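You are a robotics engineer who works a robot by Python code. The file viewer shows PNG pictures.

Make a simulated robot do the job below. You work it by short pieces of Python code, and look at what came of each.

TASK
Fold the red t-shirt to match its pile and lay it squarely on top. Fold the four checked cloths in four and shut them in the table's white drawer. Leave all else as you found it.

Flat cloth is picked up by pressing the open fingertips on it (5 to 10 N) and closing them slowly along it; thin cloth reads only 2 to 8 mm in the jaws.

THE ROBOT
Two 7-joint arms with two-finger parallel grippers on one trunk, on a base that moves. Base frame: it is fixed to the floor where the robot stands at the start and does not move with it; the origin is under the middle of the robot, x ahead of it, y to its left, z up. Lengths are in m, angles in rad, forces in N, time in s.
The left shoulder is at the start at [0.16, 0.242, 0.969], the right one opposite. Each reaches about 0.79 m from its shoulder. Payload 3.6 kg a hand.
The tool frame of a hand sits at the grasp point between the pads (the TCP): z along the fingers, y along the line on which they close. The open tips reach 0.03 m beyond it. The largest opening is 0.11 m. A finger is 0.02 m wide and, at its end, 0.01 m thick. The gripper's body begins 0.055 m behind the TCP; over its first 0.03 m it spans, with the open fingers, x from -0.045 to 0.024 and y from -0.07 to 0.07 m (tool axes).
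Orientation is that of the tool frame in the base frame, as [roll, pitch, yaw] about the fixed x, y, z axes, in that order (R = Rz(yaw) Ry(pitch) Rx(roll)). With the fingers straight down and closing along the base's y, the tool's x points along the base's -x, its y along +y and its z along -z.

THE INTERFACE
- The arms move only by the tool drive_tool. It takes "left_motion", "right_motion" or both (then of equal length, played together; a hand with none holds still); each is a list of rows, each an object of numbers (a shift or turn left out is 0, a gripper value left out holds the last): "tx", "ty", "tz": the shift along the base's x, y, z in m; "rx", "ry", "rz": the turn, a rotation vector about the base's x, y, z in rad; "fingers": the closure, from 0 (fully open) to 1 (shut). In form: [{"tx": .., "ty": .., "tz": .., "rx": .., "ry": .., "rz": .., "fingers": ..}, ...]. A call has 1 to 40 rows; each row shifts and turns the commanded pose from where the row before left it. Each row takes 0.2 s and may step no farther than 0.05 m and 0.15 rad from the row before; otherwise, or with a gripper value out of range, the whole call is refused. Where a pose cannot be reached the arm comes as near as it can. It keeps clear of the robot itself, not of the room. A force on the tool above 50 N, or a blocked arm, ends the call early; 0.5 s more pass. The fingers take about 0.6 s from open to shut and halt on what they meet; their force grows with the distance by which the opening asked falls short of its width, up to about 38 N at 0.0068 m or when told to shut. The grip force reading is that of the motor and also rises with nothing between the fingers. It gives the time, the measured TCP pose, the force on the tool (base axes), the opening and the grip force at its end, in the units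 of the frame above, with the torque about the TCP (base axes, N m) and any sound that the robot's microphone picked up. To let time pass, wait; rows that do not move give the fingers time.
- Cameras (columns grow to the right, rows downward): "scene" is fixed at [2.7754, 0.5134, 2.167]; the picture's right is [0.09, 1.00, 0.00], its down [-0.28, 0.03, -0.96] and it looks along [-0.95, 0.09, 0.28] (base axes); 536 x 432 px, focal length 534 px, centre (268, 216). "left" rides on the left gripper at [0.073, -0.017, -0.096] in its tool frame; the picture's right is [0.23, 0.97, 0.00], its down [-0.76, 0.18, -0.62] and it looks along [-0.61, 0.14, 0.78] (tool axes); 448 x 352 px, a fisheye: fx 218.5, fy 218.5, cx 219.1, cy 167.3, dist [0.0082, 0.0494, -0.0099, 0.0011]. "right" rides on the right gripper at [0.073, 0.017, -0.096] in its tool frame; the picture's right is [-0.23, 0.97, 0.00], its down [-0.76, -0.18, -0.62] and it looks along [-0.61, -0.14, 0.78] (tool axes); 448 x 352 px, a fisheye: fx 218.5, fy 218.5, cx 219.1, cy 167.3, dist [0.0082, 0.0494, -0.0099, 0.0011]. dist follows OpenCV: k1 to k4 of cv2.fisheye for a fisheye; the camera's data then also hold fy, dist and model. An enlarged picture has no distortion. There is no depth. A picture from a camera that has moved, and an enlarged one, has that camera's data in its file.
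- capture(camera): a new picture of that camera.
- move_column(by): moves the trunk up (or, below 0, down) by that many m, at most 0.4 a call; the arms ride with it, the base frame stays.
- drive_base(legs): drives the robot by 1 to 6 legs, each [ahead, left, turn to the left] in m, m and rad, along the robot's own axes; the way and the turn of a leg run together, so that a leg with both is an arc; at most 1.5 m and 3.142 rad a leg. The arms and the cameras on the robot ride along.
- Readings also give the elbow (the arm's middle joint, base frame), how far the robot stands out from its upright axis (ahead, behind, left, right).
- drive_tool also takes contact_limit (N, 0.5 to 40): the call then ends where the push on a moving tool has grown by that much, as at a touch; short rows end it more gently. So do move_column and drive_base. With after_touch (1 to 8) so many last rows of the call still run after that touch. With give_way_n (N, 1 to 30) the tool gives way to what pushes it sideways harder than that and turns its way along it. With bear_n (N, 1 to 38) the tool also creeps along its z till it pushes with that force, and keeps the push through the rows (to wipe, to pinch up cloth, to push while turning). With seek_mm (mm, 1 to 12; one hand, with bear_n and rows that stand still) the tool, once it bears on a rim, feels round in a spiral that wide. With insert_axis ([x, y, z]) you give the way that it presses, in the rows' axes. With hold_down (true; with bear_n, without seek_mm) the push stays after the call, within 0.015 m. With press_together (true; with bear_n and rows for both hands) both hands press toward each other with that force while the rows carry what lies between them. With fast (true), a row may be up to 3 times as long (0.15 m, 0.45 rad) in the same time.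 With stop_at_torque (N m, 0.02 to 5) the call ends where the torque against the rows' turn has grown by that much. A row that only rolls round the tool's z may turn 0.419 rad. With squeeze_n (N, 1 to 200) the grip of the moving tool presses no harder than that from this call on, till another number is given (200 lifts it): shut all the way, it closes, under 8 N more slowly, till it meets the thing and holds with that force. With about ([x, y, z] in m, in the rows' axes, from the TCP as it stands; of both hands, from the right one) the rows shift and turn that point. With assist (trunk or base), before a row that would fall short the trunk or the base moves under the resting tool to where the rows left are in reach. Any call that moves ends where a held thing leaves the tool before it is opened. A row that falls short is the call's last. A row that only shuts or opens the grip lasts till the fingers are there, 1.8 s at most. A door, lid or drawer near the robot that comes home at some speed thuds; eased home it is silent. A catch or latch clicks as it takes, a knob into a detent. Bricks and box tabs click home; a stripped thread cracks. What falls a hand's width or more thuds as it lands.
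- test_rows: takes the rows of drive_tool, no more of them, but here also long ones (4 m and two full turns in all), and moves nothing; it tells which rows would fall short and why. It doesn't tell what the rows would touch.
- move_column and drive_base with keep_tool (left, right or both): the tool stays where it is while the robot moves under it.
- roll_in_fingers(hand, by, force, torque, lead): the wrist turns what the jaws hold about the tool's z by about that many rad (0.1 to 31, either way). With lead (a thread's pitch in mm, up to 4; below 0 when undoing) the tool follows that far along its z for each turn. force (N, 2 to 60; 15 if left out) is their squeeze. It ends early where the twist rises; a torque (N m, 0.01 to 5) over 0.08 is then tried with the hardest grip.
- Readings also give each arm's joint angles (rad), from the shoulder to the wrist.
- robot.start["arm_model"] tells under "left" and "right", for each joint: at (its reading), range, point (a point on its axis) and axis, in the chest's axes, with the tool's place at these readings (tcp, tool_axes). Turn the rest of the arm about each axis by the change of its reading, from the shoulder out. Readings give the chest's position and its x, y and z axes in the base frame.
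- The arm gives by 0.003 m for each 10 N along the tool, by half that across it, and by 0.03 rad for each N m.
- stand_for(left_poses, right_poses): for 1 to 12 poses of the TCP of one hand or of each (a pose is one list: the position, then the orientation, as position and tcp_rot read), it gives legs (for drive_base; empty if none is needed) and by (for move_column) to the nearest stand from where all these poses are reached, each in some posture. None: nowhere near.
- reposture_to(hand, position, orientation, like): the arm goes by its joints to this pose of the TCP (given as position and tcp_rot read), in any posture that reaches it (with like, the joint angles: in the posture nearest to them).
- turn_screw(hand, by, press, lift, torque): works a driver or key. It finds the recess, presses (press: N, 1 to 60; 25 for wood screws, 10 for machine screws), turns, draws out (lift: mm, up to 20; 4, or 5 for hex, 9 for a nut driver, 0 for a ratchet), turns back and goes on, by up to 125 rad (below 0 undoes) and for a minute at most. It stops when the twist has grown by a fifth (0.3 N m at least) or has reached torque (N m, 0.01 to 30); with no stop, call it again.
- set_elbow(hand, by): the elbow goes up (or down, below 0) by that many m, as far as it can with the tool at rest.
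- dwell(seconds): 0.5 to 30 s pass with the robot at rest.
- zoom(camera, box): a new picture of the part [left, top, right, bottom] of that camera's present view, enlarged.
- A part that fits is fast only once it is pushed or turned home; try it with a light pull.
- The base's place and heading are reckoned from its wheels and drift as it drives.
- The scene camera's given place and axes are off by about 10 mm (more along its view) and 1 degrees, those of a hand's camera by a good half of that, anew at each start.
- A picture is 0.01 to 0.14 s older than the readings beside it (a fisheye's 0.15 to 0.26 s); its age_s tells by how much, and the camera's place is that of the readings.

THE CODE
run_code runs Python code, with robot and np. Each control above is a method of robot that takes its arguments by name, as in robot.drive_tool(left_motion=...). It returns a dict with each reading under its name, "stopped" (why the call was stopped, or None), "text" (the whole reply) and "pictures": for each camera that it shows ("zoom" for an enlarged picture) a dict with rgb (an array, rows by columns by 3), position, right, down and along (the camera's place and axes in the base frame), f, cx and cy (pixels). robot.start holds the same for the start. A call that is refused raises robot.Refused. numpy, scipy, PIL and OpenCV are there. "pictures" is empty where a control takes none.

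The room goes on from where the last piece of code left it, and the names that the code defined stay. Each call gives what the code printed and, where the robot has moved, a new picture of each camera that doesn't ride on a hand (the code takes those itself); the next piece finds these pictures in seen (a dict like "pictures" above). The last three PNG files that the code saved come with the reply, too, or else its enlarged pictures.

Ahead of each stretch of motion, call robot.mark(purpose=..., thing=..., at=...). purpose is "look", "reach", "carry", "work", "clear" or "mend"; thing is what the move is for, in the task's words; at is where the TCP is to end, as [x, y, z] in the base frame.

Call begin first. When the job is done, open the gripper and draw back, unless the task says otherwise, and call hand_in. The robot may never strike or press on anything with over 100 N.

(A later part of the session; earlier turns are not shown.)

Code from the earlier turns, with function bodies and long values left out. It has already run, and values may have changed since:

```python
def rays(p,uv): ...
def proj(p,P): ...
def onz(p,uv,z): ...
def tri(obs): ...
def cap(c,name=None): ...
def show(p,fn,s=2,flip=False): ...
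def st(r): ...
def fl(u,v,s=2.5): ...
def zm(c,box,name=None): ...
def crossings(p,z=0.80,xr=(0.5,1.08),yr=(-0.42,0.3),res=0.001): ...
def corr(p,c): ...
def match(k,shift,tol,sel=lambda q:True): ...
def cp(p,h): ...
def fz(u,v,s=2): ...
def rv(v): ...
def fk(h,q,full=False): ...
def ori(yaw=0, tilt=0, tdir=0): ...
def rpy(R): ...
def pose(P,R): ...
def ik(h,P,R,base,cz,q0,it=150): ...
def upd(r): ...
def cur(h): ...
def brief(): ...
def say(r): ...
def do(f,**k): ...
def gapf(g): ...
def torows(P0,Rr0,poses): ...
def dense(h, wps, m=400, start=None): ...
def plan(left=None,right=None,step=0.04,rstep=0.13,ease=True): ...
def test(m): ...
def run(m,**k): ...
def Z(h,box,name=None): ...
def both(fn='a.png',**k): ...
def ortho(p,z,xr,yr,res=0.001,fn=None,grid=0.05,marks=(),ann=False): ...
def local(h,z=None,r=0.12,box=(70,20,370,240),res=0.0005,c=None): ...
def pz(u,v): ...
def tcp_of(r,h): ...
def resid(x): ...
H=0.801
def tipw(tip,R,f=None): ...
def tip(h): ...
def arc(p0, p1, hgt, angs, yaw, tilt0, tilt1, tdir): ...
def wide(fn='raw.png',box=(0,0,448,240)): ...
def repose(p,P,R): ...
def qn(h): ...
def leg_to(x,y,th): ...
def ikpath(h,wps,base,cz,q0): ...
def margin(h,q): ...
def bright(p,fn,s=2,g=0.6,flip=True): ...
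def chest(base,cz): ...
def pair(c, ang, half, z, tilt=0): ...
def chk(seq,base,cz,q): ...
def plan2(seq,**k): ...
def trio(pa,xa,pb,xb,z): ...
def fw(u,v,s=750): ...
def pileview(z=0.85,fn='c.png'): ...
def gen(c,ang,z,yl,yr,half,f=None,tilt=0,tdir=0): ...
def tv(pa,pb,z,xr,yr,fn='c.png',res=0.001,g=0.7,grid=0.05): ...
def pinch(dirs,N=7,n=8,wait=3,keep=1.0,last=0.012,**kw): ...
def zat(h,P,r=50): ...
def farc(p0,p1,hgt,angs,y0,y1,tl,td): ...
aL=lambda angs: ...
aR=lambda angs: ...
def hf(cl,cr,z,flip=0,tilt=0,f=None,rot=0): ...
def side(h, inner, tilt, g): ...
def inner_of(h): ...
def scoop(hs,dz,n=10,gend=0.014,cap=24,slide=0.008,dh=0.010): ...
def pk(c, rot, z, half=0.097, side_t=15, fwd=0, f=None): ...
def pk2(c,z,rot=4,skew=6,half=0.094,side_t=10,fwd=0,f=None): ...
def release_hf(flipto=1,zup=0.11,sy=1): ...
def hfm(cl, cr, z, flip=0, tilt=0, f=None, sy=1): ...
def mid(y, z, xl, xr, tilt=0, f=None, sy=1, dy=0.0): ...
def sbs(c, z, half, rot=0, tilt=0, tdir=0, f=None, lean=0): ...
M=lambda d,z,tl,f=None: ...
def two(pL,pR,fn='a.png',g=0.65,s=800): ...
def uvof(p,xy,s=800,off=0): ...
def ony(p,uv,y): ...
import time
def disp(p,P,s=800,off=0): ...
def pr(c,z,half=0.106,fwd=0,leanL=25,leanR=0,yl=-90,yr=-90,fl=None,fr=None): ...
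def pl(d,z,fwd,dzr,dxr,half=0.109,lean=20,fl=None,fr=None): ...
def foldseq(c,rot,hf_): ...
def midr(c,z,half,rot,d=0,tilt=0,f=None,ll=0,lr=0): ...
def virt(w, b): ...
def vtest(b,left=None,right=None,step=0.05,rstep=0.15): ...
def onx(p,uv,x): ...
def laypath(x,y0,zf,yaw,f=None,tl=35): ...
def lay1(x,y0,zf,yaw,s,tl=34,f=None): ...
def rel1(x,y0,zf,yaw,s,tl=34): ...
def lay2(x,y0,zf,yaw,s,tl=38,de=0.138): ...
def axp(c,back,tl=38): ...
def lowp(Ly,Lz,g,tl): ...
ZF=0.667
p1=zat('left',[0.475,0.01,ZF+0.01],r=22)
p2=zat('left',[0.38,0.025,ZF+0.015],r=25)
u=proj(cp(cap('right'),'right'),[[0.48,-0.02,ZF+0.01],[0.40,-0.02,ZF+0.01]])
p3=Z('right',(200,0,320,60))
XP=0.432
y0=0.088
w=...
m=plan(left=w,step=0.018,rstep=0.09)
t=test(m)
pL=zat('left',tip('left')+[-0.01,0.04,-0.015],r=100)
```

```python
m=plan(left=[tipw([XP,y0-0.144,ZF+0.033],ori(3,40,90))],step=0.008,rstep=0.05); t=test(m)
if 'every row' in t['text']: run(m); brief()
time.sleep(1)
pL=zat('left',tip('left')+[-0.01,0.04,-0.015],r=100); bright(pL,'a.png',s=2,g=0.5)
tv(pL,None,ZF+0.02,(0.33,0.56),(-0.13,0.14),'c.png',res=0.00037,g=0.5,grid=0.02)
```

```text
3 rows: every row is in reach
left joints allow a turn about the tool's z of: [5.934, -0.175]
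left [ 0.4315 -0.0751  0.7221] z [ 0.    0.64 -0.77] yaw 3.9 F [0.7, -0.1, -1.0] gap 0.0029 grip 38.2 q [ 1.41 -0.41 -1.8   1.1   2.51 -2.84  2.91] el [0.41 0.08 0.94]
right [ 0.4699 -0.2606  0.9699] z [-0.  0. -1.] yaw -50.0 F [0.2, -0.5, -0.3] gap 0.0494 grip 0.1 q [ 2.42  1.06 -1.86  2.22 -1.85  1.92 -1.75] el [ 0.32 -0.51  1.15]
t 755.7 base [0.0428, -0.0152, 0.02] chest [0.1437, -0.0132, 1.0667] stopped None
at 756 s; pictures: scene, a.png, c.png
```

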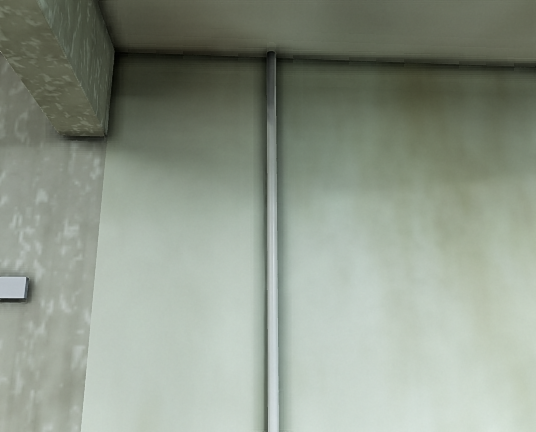

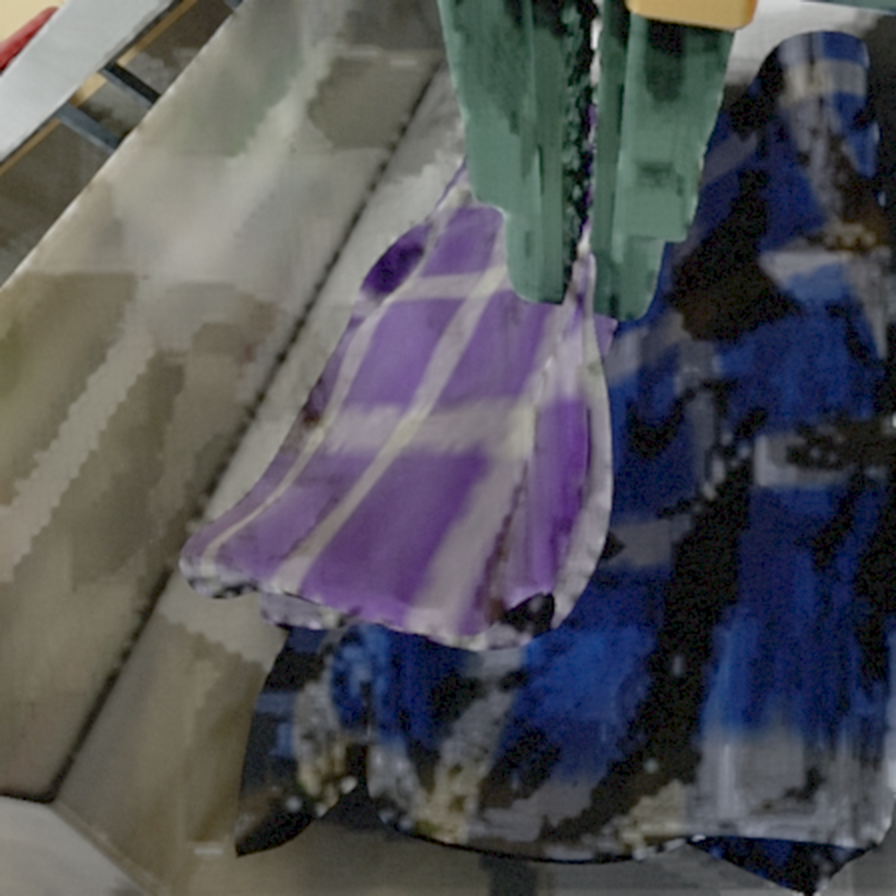

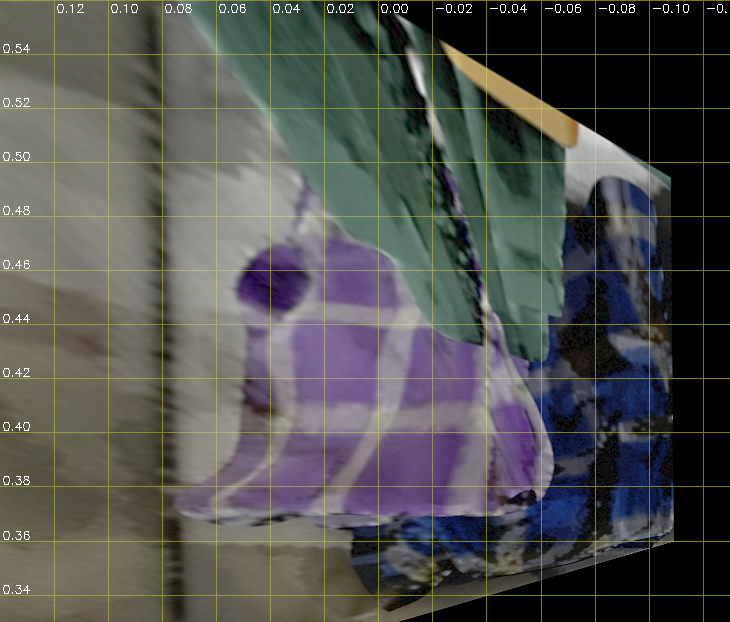

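```python
robot.mark(purpose='clear',thing='purple checked cloth',at=[0.42,0.0,0.95])
f=gapf(0.027)
w=[tipw([XP,y0-d,ZF+z],ori(3,t_,90),f_) for d,z,t_,f_ in((0.157,0.05,32,f),(0.172,0.078,20,f),(0.155,0.17,6,gapf(0.04)))]+[tipw([0.40,0.0,0.92],ori(-30,0,0),gapf(0.045))]
t=test(plan(left=w,step=0.02))
if 'every row' in t['text']:
    do('drive_tool',left_motion=[dict(fingers=gapf(0.012),tz=0.002),dict(fingers=gapf(0.027),tz=0.005,ty=0.003)])
    run(plan(left=w,step=0.025,rstep=0.12)); brief()
time.sleep(1); pa,pb=wide()
pa=zat('left',[0.43,-0.02,ZF+0.02],r=65); bright(pa,'a.png',s=2,g=0.55)
tv(pa,None,ZF+0.025,(0.32,0.55),(-0.15,0.14),'c.png',res=0.00035,g=0.55,grid=0.02)
```

```text
15 rows: every row is in reach
left joints allow a turn about the tool's z of: [5.934, -0.175]
left joints allow a turn about the tool's z of: [5.585, -1.92]
left [ 0.4004 -0.      0.9494] z [-0.  0. -1.] yaw -29.9 F [0.4, -0.1, 0.0] gap 0.045 grip 0.0 q [ 1.81  0.2  -1.26  2.13  2.57 -2.34  2.27] el [0.47 0.27 1.06]
right [ 0.4697 -0.2608  0.9702] z [-0.  0. -1.] yaw -50.0 F [0.4, -0.6, -0.5] gap 0.0494 grip 0.0 q [ 2.42  1.07 -1.86  2.22 -1.85  1.92 -1.75] el [ 0.32 -0.51  1.15]
t 759.7 base [0.0428, -0.0152, 0.02] chest [0.1436, -0.0132, 1.0669] stopped None
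at 760 s; pictures: scene, raw.png, a.png, c.png
```

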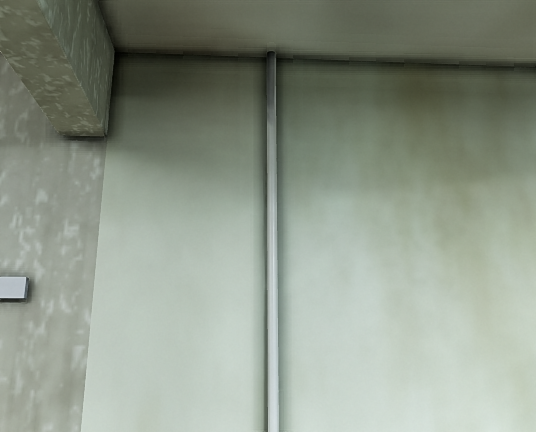

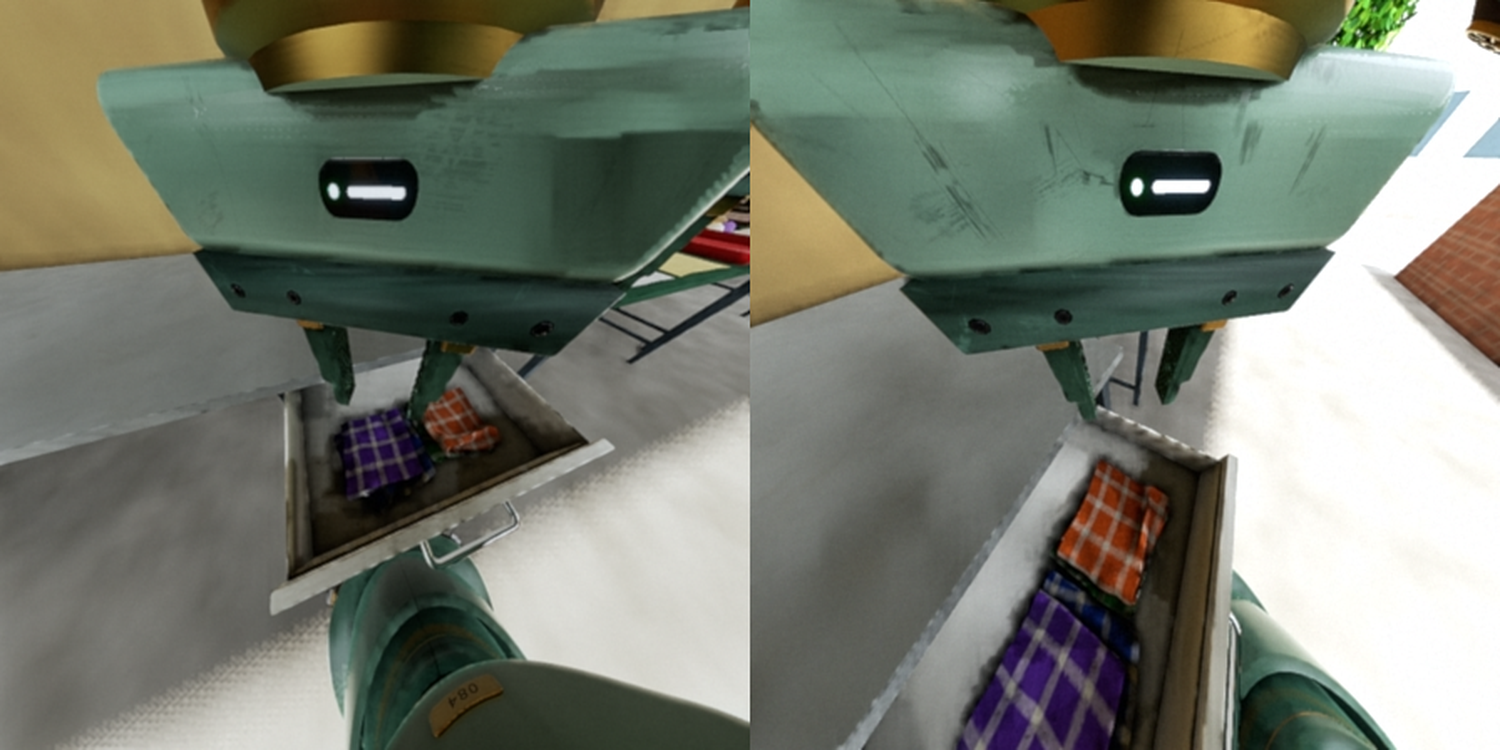

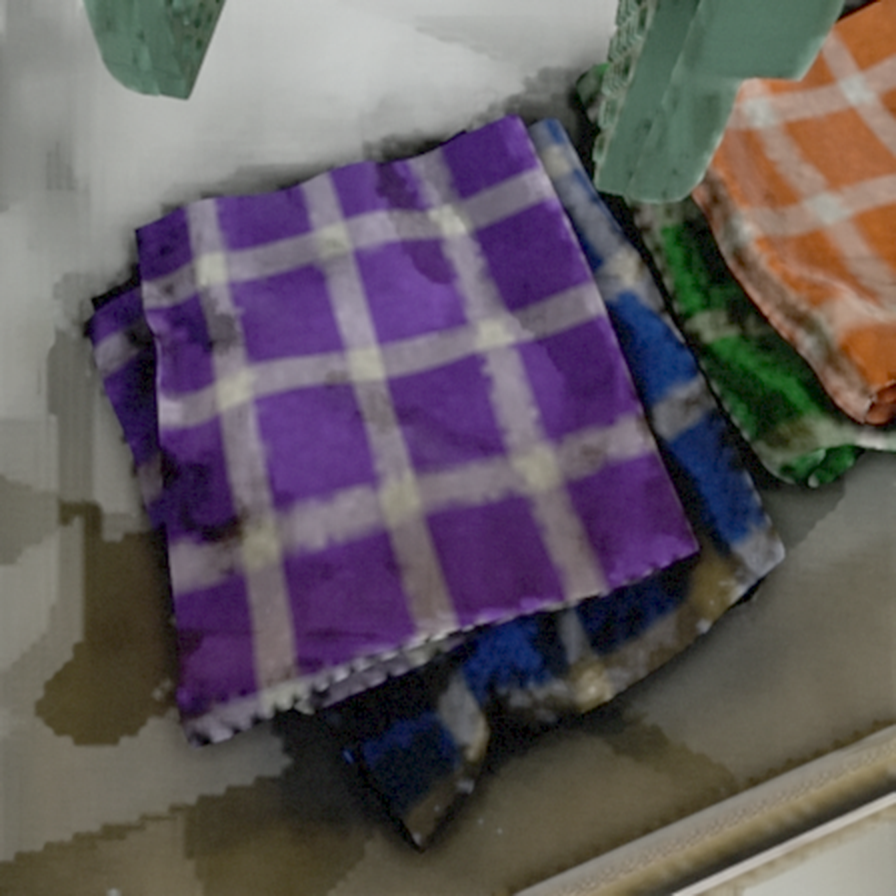

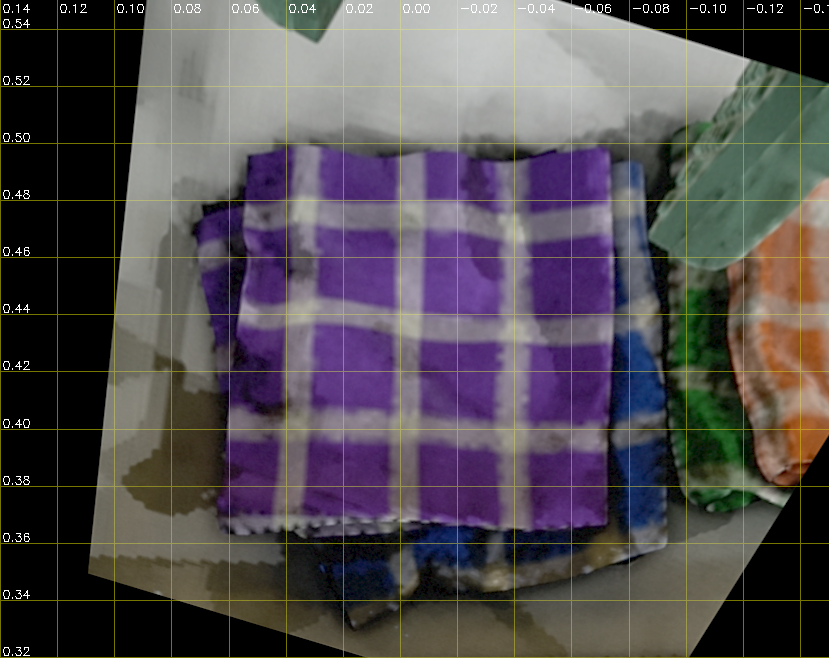

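```python
pa,pb=wide()
for nm,a,b in[('orange near crease',(466,450),(1136,605)),('orange ridge',(497,432),(1160,490)),('purple crease far',(400,405),(1040,590))]:
    print(nm,tri([(pa,uvof(pa,a,s=750)),(pb,uvof(pb,b,s=750,off=750))]))
for yaw in(-90,-45,0):
    wp=[tipw([0.20,-0.07,0.86],ori((yaw-30)/2,25,0),1.0),tipw([0.26,-0.10,0.755],ori(yaw,55,0),1.0),tipw([0.30,-0.10,0.745],ori(yaw,58,0)),tipw([0.43,-0.10,0.745],ori(yaw,60,0)),tipw([0.565,-0.095,0.745],ori(yaw,60,0))]
    print(yaw,end=' '); vtest((-0.2,-0.13,0.0),left=wp)
```

```text
orange near crease (array([ 0.3761, -0.1356,  0.7432]), [0.0095, 0.0095])
orange ridge (array([ 0.3877, -0.2605,  0.6755]), [0.0004, 0.0004])
purple crease far (array([ 0.4947, -0.0801,  0.7041]), [0.0014, 0.0014])
-90 9 rows: every row is in reach
-45 8 rows: every row is in reach
0 8 rows: every row is in reach
at 760 s; pictures: scene, raw.png
```

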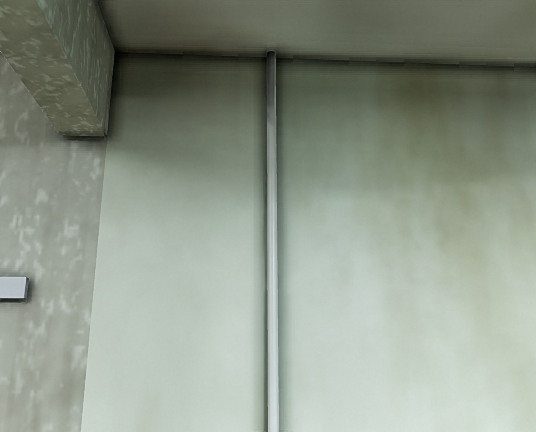

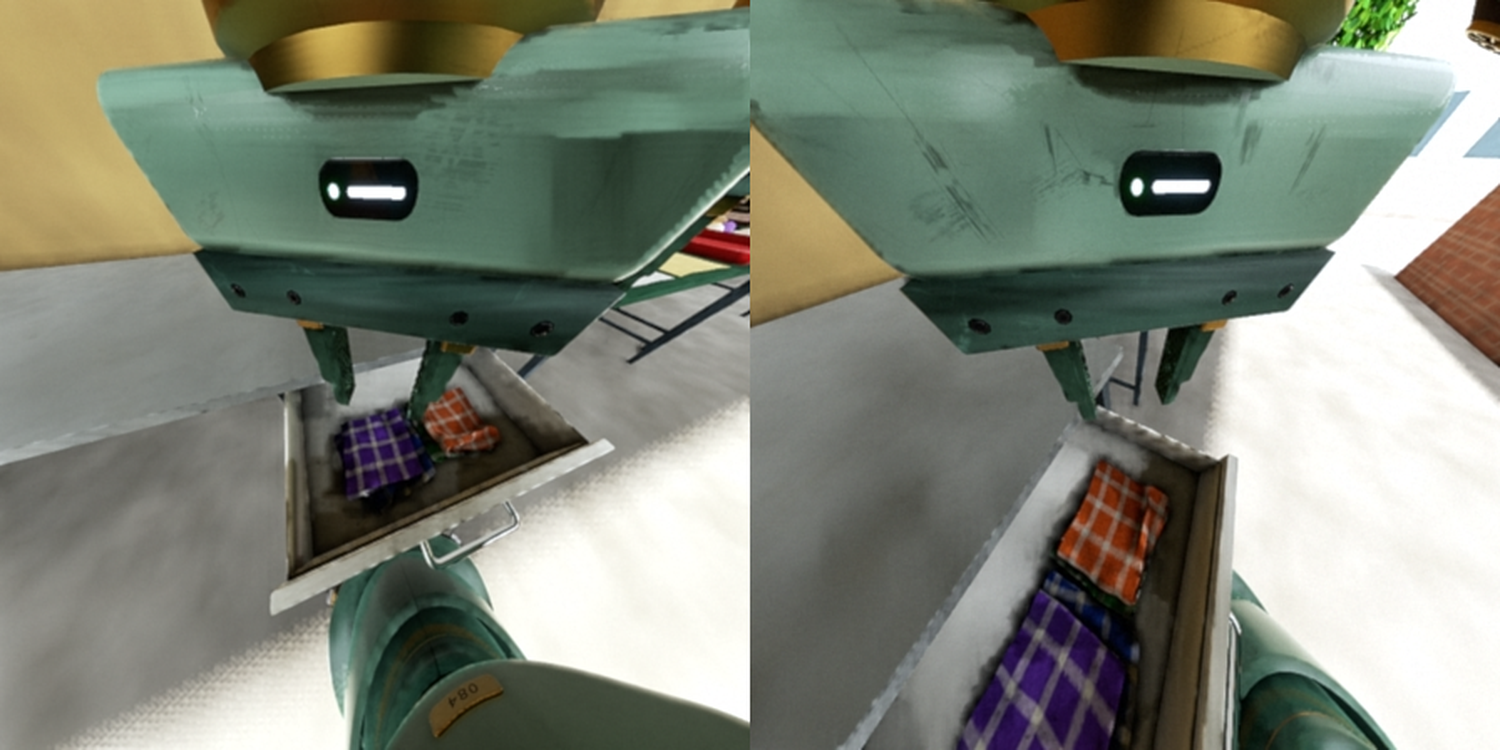

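```python
robot.mark(purpose='reach',thing='front of the white drawer',at=[0.27,-0.10,0.76])
do('drive_base',legs=[leg_to(-0.2,-0.13,0.015)]); brief()
time.sleep(0.5); pa,pb=wide()
tv(pa,None,0.775,(0.2,0.62),(-0.40,0.2),'c.png',res=0.0006,g=0.9)
```

```text
left [ 0.158  -0.1128  0.9501] z [-0.  0. -1.] yaw -30.0 F [0.0, -0.1, 0.2] gap 0.045 grip 0.1 q [ 1.81  0.2  -1.26  2.13  2.57 -2.34  2.27] el [0.23 0.16 1.06]
right [ 0.2271 -0.3738  0.9707] z [-0.  0. -1.] yaw -50.1 F [-0.2, -0.8, -0.3] gap 0.0494 grip 0.1 q [ 2.42  1.07 -1.86  2.22 -1.85  1.92 -1.75] el [ 0.08 -0.62  1.15]
t 761.9 base [-0.1944, -0.129, 0.018] chest [-0.0983, -0.1254, 1.0668] stopped None
at 762 s; pictures: scene, raw.png, c.png
```

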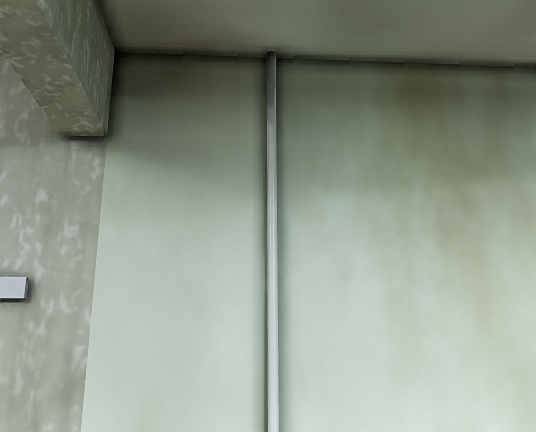

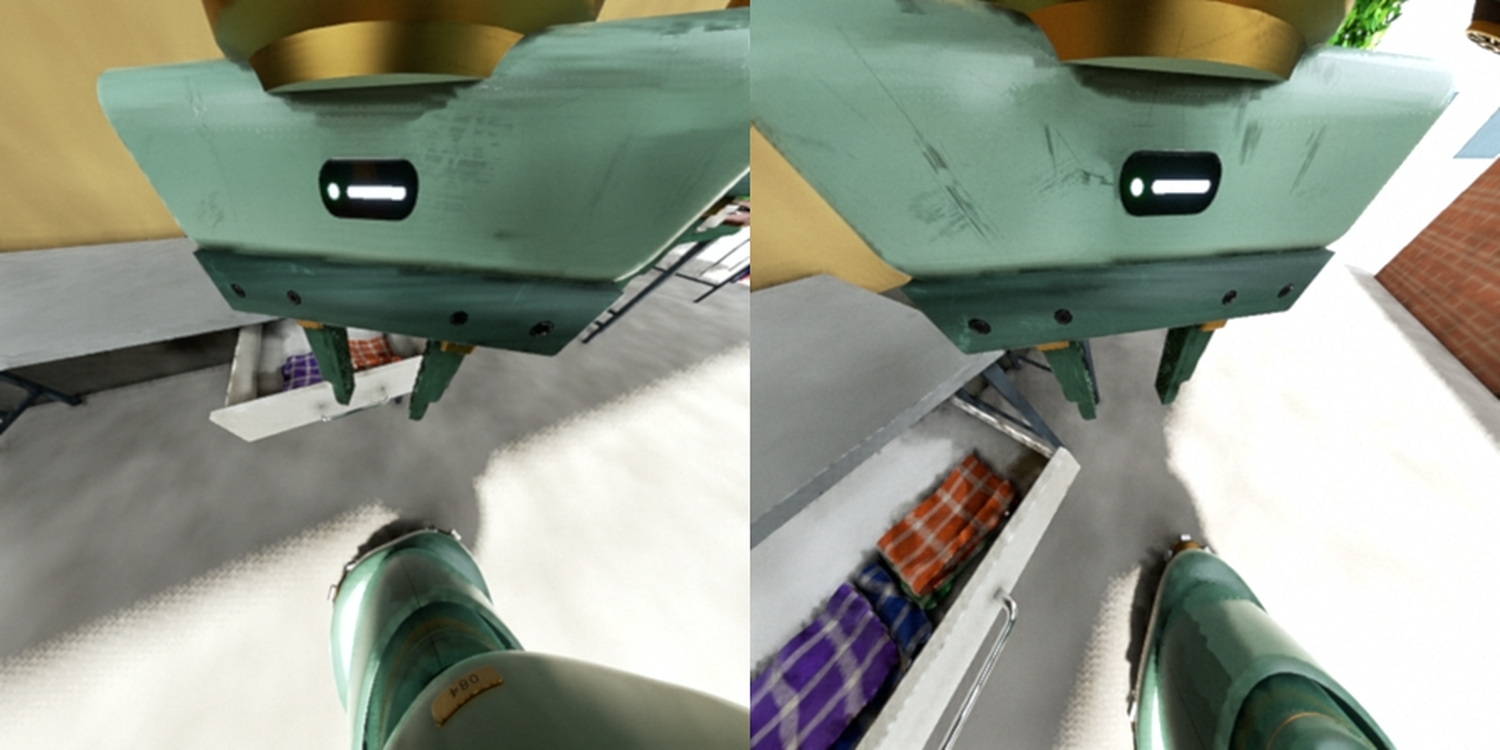

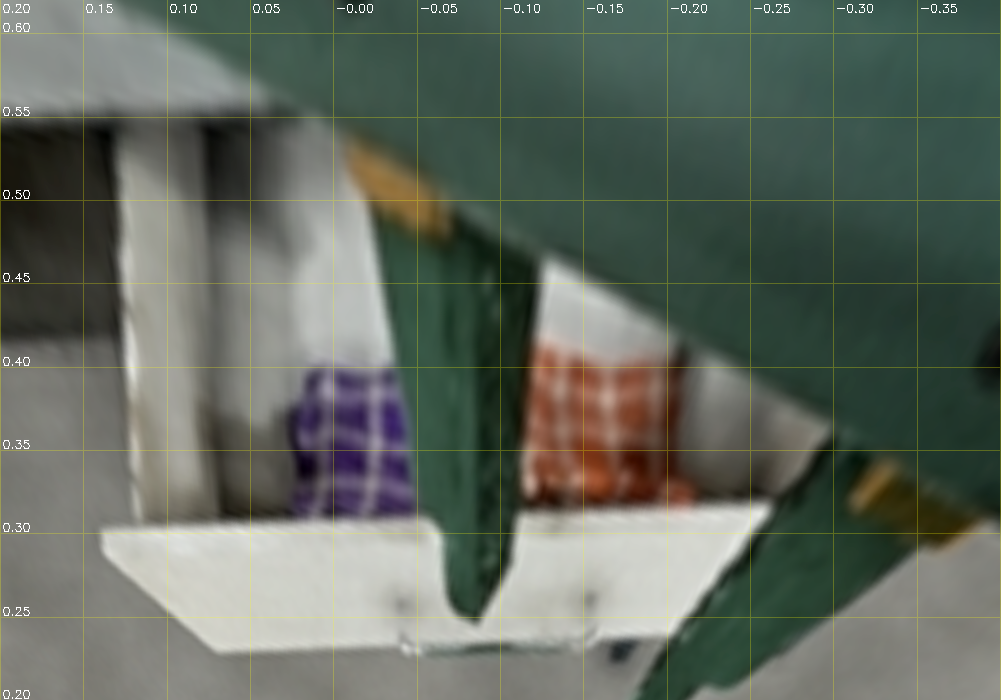

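```python
wp=[tipw([0.21,-0.10,0.85],ori(-60,28,0),gapf(0.02)),tipw([0.268,-0.10,0.752],ori(-88,55,0),1.0)]
m=plan(left=wp,step=0.03,rstep=0.13); t=test(m)
if 'every row' in t['text']:
    run(m); brief()
    robot.mark(purpose='work',thing='white drawer, push shut',at=[0.52,-0.093,0.762])
    wp=[tipw([0.292,-0.10,0.747],ori(-88,57,0))]
    run(plan(left=wp,step=0.007,ease=False))
    m=plan(left=[tipw([0.40,-0.096,0.746],ori(-88,59,0)),tipw([0.515,-0.092,0.746],ori(-88,60,0))],step=0.016); t=test(m)
    if 'every row' in t['text']: run(m); brief()
time.sleep(0.5); pa,pb=wide()
```

```text
12 rows: every row is in reach
left joints allow a turn about the tool's z of: [4.887, -3.316]
left [ 0.244  -0.0994  0.7684] z [ 0.82 -0.   -0.57] yaw -87.0 F [2.0, -0.6, -0.4] gap 0.0 grip 29.4 q [ 1.54  0.18 -2.03  2.17  1.09 -2.37  1.43] el [0.21 0.15 0.96]
right [ 0.2278 -0.3733  0.9704] z [-0.  0. -1.] yaw -50.1 F [-0.2, -0.6, -0.2] gap 0.0494 grip 0.1 q [ 2.42  1.07 -1.86  2.23 -1.85  1.92 -1.75] el [ 0.08 -0.62  1.15]
t 764.8 base [-0.194, -0.1288, 0.018] chest [-0.0972, -0.125, 1.0662] stopped None
left joints allow a turn about the tool's z of: [4.887, -3.316]
15 rows: every row is in reach
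left joints allow a turn about the tool's z of: [4.014, -3.665]
left [ 0.4877 -0.0916  0.7614] z [ 0.86 -0.   -0.5 ] yaw -85.7 F [-0.3, 0.0, -1.7] gap 0.0 grip 29.2 q [ 1.74  0.11 -2.12  1.38  0.68 -1.26  0.8 ] el [0.23 0.13 1.01]
right [ 0.2278 -0.3733  0.9703] z [-0.  0. -1.] yaw -50.1 F [0.7, -0.5, -0.2] gap 0.0494 grip 0.0 q [ 2.42  1.07 -1.86  2.22 -1.85  1.92 -1.75] el [ 0.08 -0.62  1.15]
t 769.3 base [-0.194, -0.1288, 0.018] chest [-0.0975, -0.1251, 1.0671] stopped None
at 769 s; pictures: scene, raw.png
```

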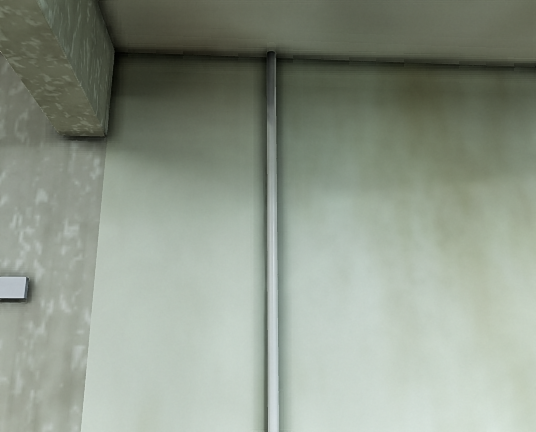

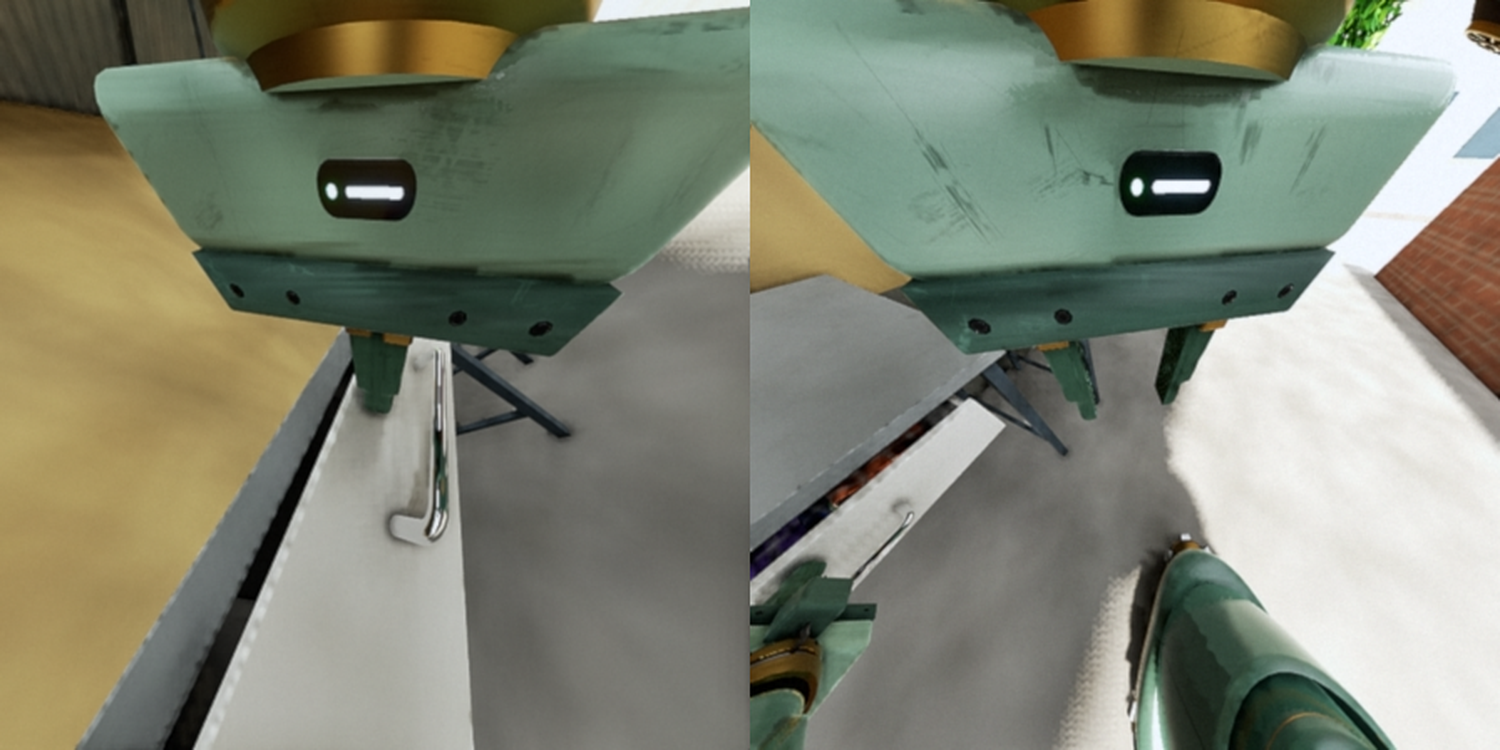

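```python
r=do('drive_tool',left_motion=[dict(tx=0.004,ty=0.0001)]*14,contact_limit=9); brief(); print(tip('left')); print(r['text'][-250:])
time.sleep(0.5); pa,pb=wide()
```

```text
left joints allow a turn about the tool's z of: [3.84, -3.84] | heard: thud | stopped in row 13 (left hand): the force on the tool changed by as much as was asked; the commanded pose now lies on the row's line, as far along as the tool got
left [ 0.5281 -0.0908  0.7614] z [ 0.86  0.01 -0.5 ] yaw -85.6 F [-1.9, 1.0, 0.8] gap 0.0 grip 29.2 q [ 1.73  0.05 -2.13  1.16  0.68 -1.08  0.68] el [0.23 0.11 1.01]
right [ 0.2276 -0.3733  0.9705] z [-0.  0. -1.] yaw -50.1 F [0.2, -0.6, -0.2] gap 0.0494 grip 0.0 q [ 2.42  1.07 -1.86  2.22 -1.85  1.92 -1.75] el [ 0.08 -0.62  1.15]
t 772.3 base [-0.1939, -0.1288, 0.018] chest [-0.0976, -0.1251, 1.067] stopped stopped in row 13 (left hand): the force on the tool changed by as much as was asked; the commanded pose now lies on the row's line, as far along as the tool got
[ 0.55403025 -0.09064023  0.74631369]
[0.9613, 0.0167, -0.2751], [-0.0174, 0.9998, 0.0], [0.2751, 0.0048, 0.9614]]
heard: thud
stopped in row 13 (left hand): the force on the tool changed by as much as was asked; the commanded pose now lies on the row's line, as far along as the tool got
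at 772 s; pictures: scene, raw.png
```

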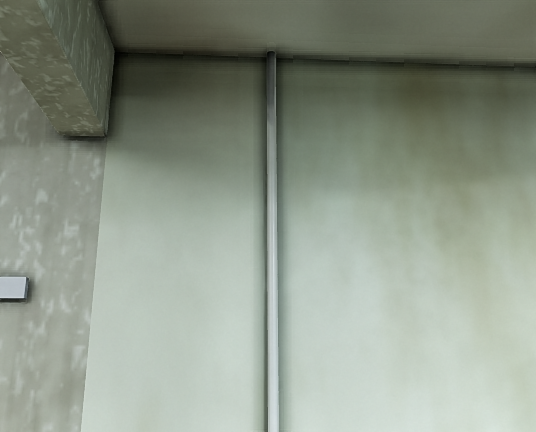

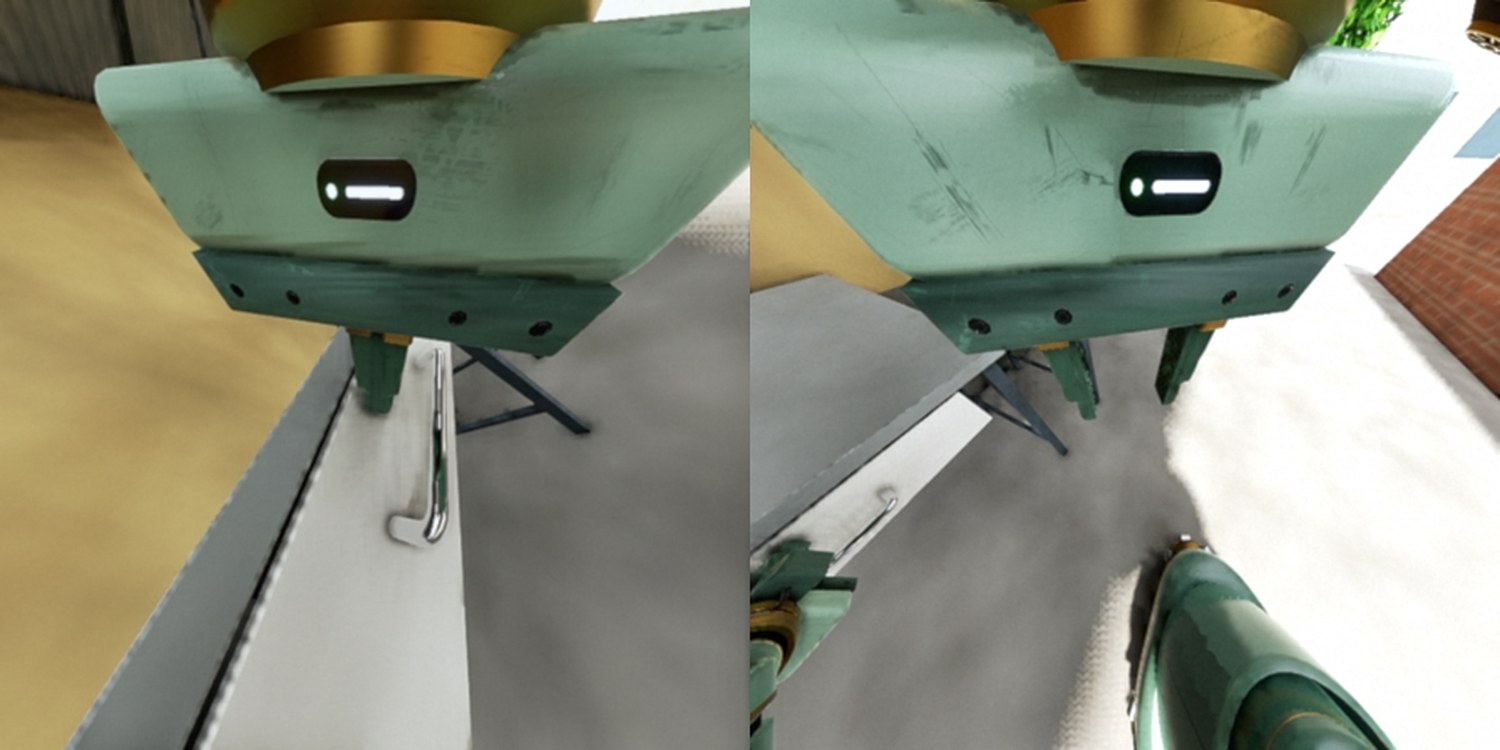

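```python
robot.mark(purpose='clear',thing='white drawer',at=[0.30,0.02,0.98])
P,R=cur('left'); Pr,Rr=cur('right')
m=plan(left=[(P+[-0.05,0.003,0.025],R,gapf(0.01)),(np.array([0.38,-0.04,0.88]),ori(-50,40,0),gapf(0.06)),(np.array([0.30,0.02,0.98]),ori(0,20,0),0.0)],right=[(Pr,Rr,gapf(0.06)),(Pr,Rr,gapf(0.09)),(Pr,Rr,0.0)],step=0.035,rstep=0.13); t=test(m)
if 'every row' in t['text']: run(m); brief()
time.sleep(1); pa,pb=wide()
p1=zat('left',[0.85,1.25,H+0.03],r=35); p2=zat('right',[0.555,-0.2,0.75],r=60); two(p1,p2,g=0.8)
```

```text
16 rows: every row is in reach
left joints allow a turn about the tool's z of: [5.585, -1.571] | right joints allow a turn about the tool's z of: [5.236, -1.222]
left [0.301  0.0195 0.9799] z [ 0.35  0.   -0.94] yaw -0.3 F [0.8, -0.4, -0.3] gap 0.1101 grip 0.1 q [ 2.31  0.68 -1.75  2.11  2.1  -1.71  1.92] el [0.15 0.3  1.17]
right [ 0.2276 -0.3736  0.9702] z [-0.  0. -1.] yaw -50.1 F [-0.1, -0.6, -0.4] gap 0.1085 grip 0.1 q [ 2.42  1.07 -1.86  2.23 -1.85  1.92 -1.75] el [ 0.08 -0.62  1.15]
t 775.9 base [-0.194, -0.1288, 0.018] chest [-0.0974, -0.1251, 1.0671] stopped None
at 776 s; pictures: scene, raw.png, a.png
```

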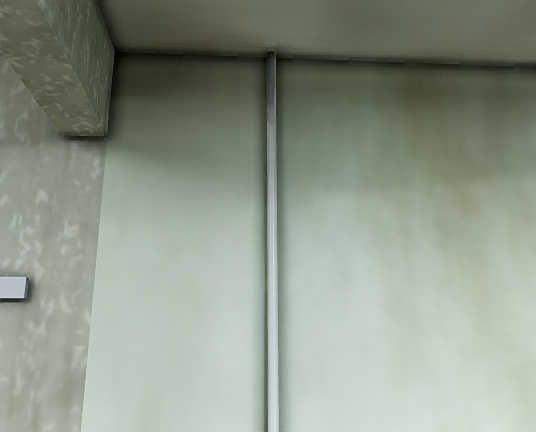

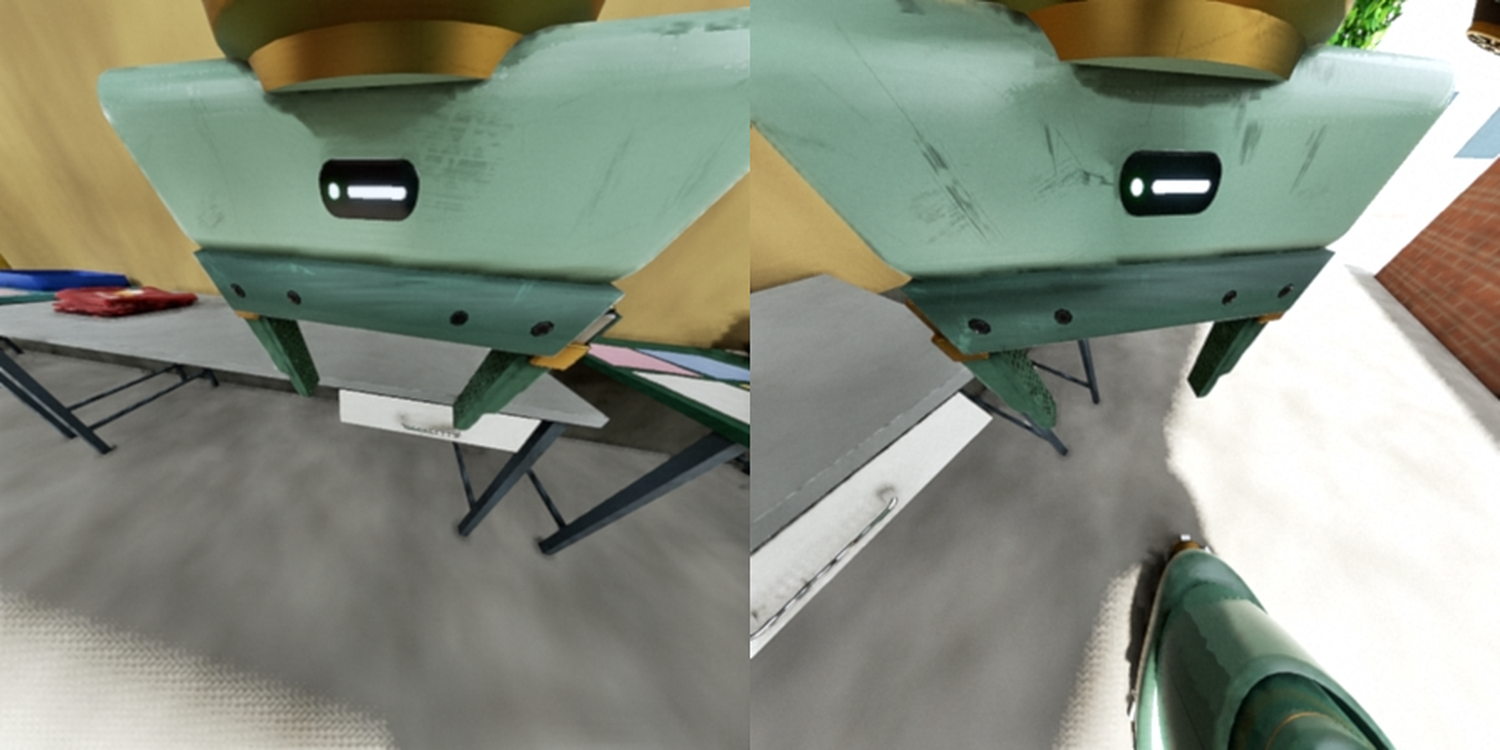

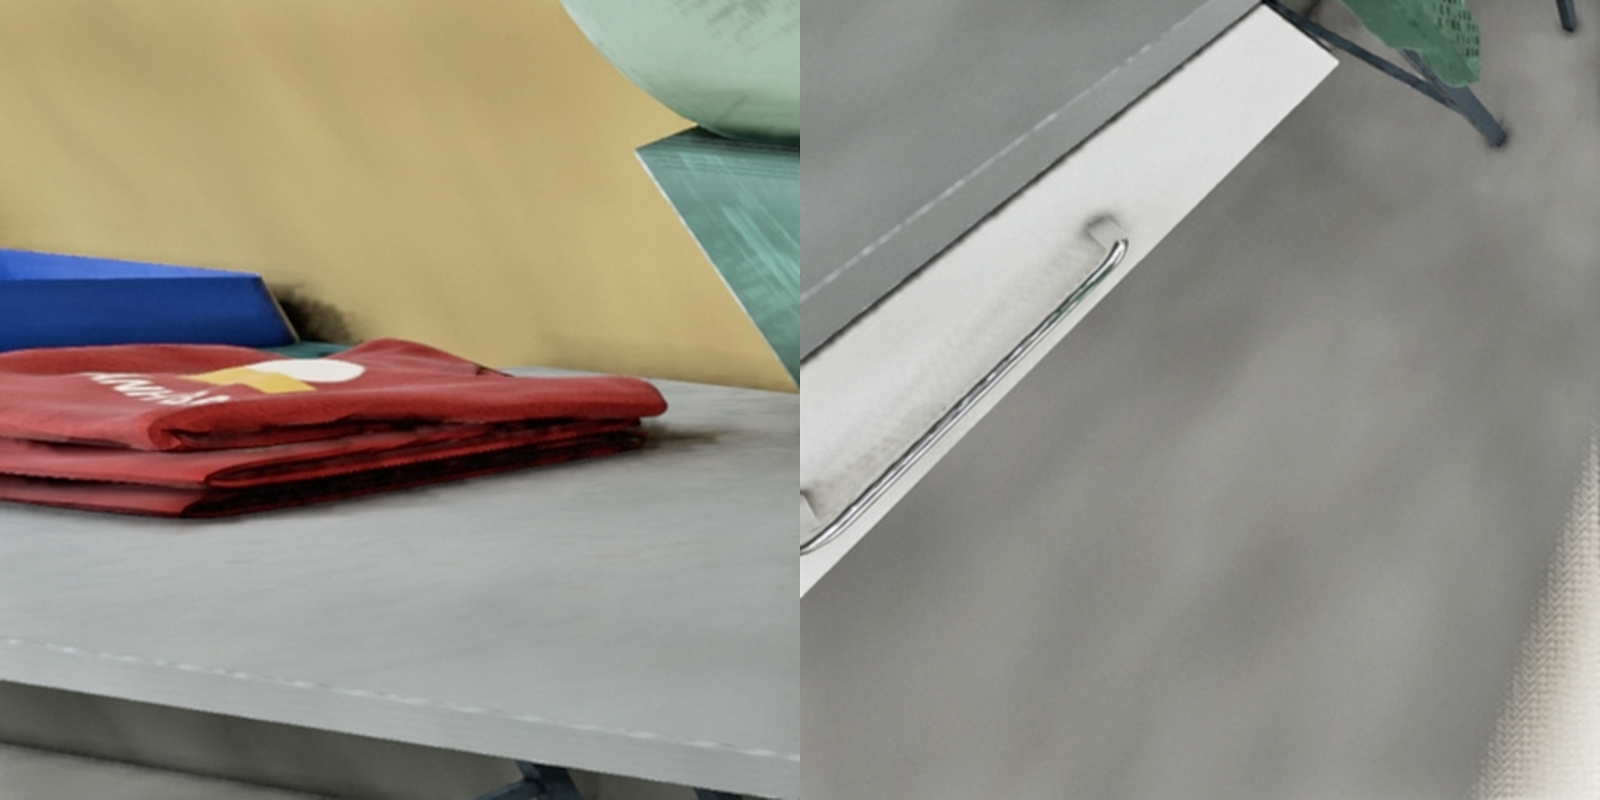

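Request:
hand_in()

```text
Handed in.
```

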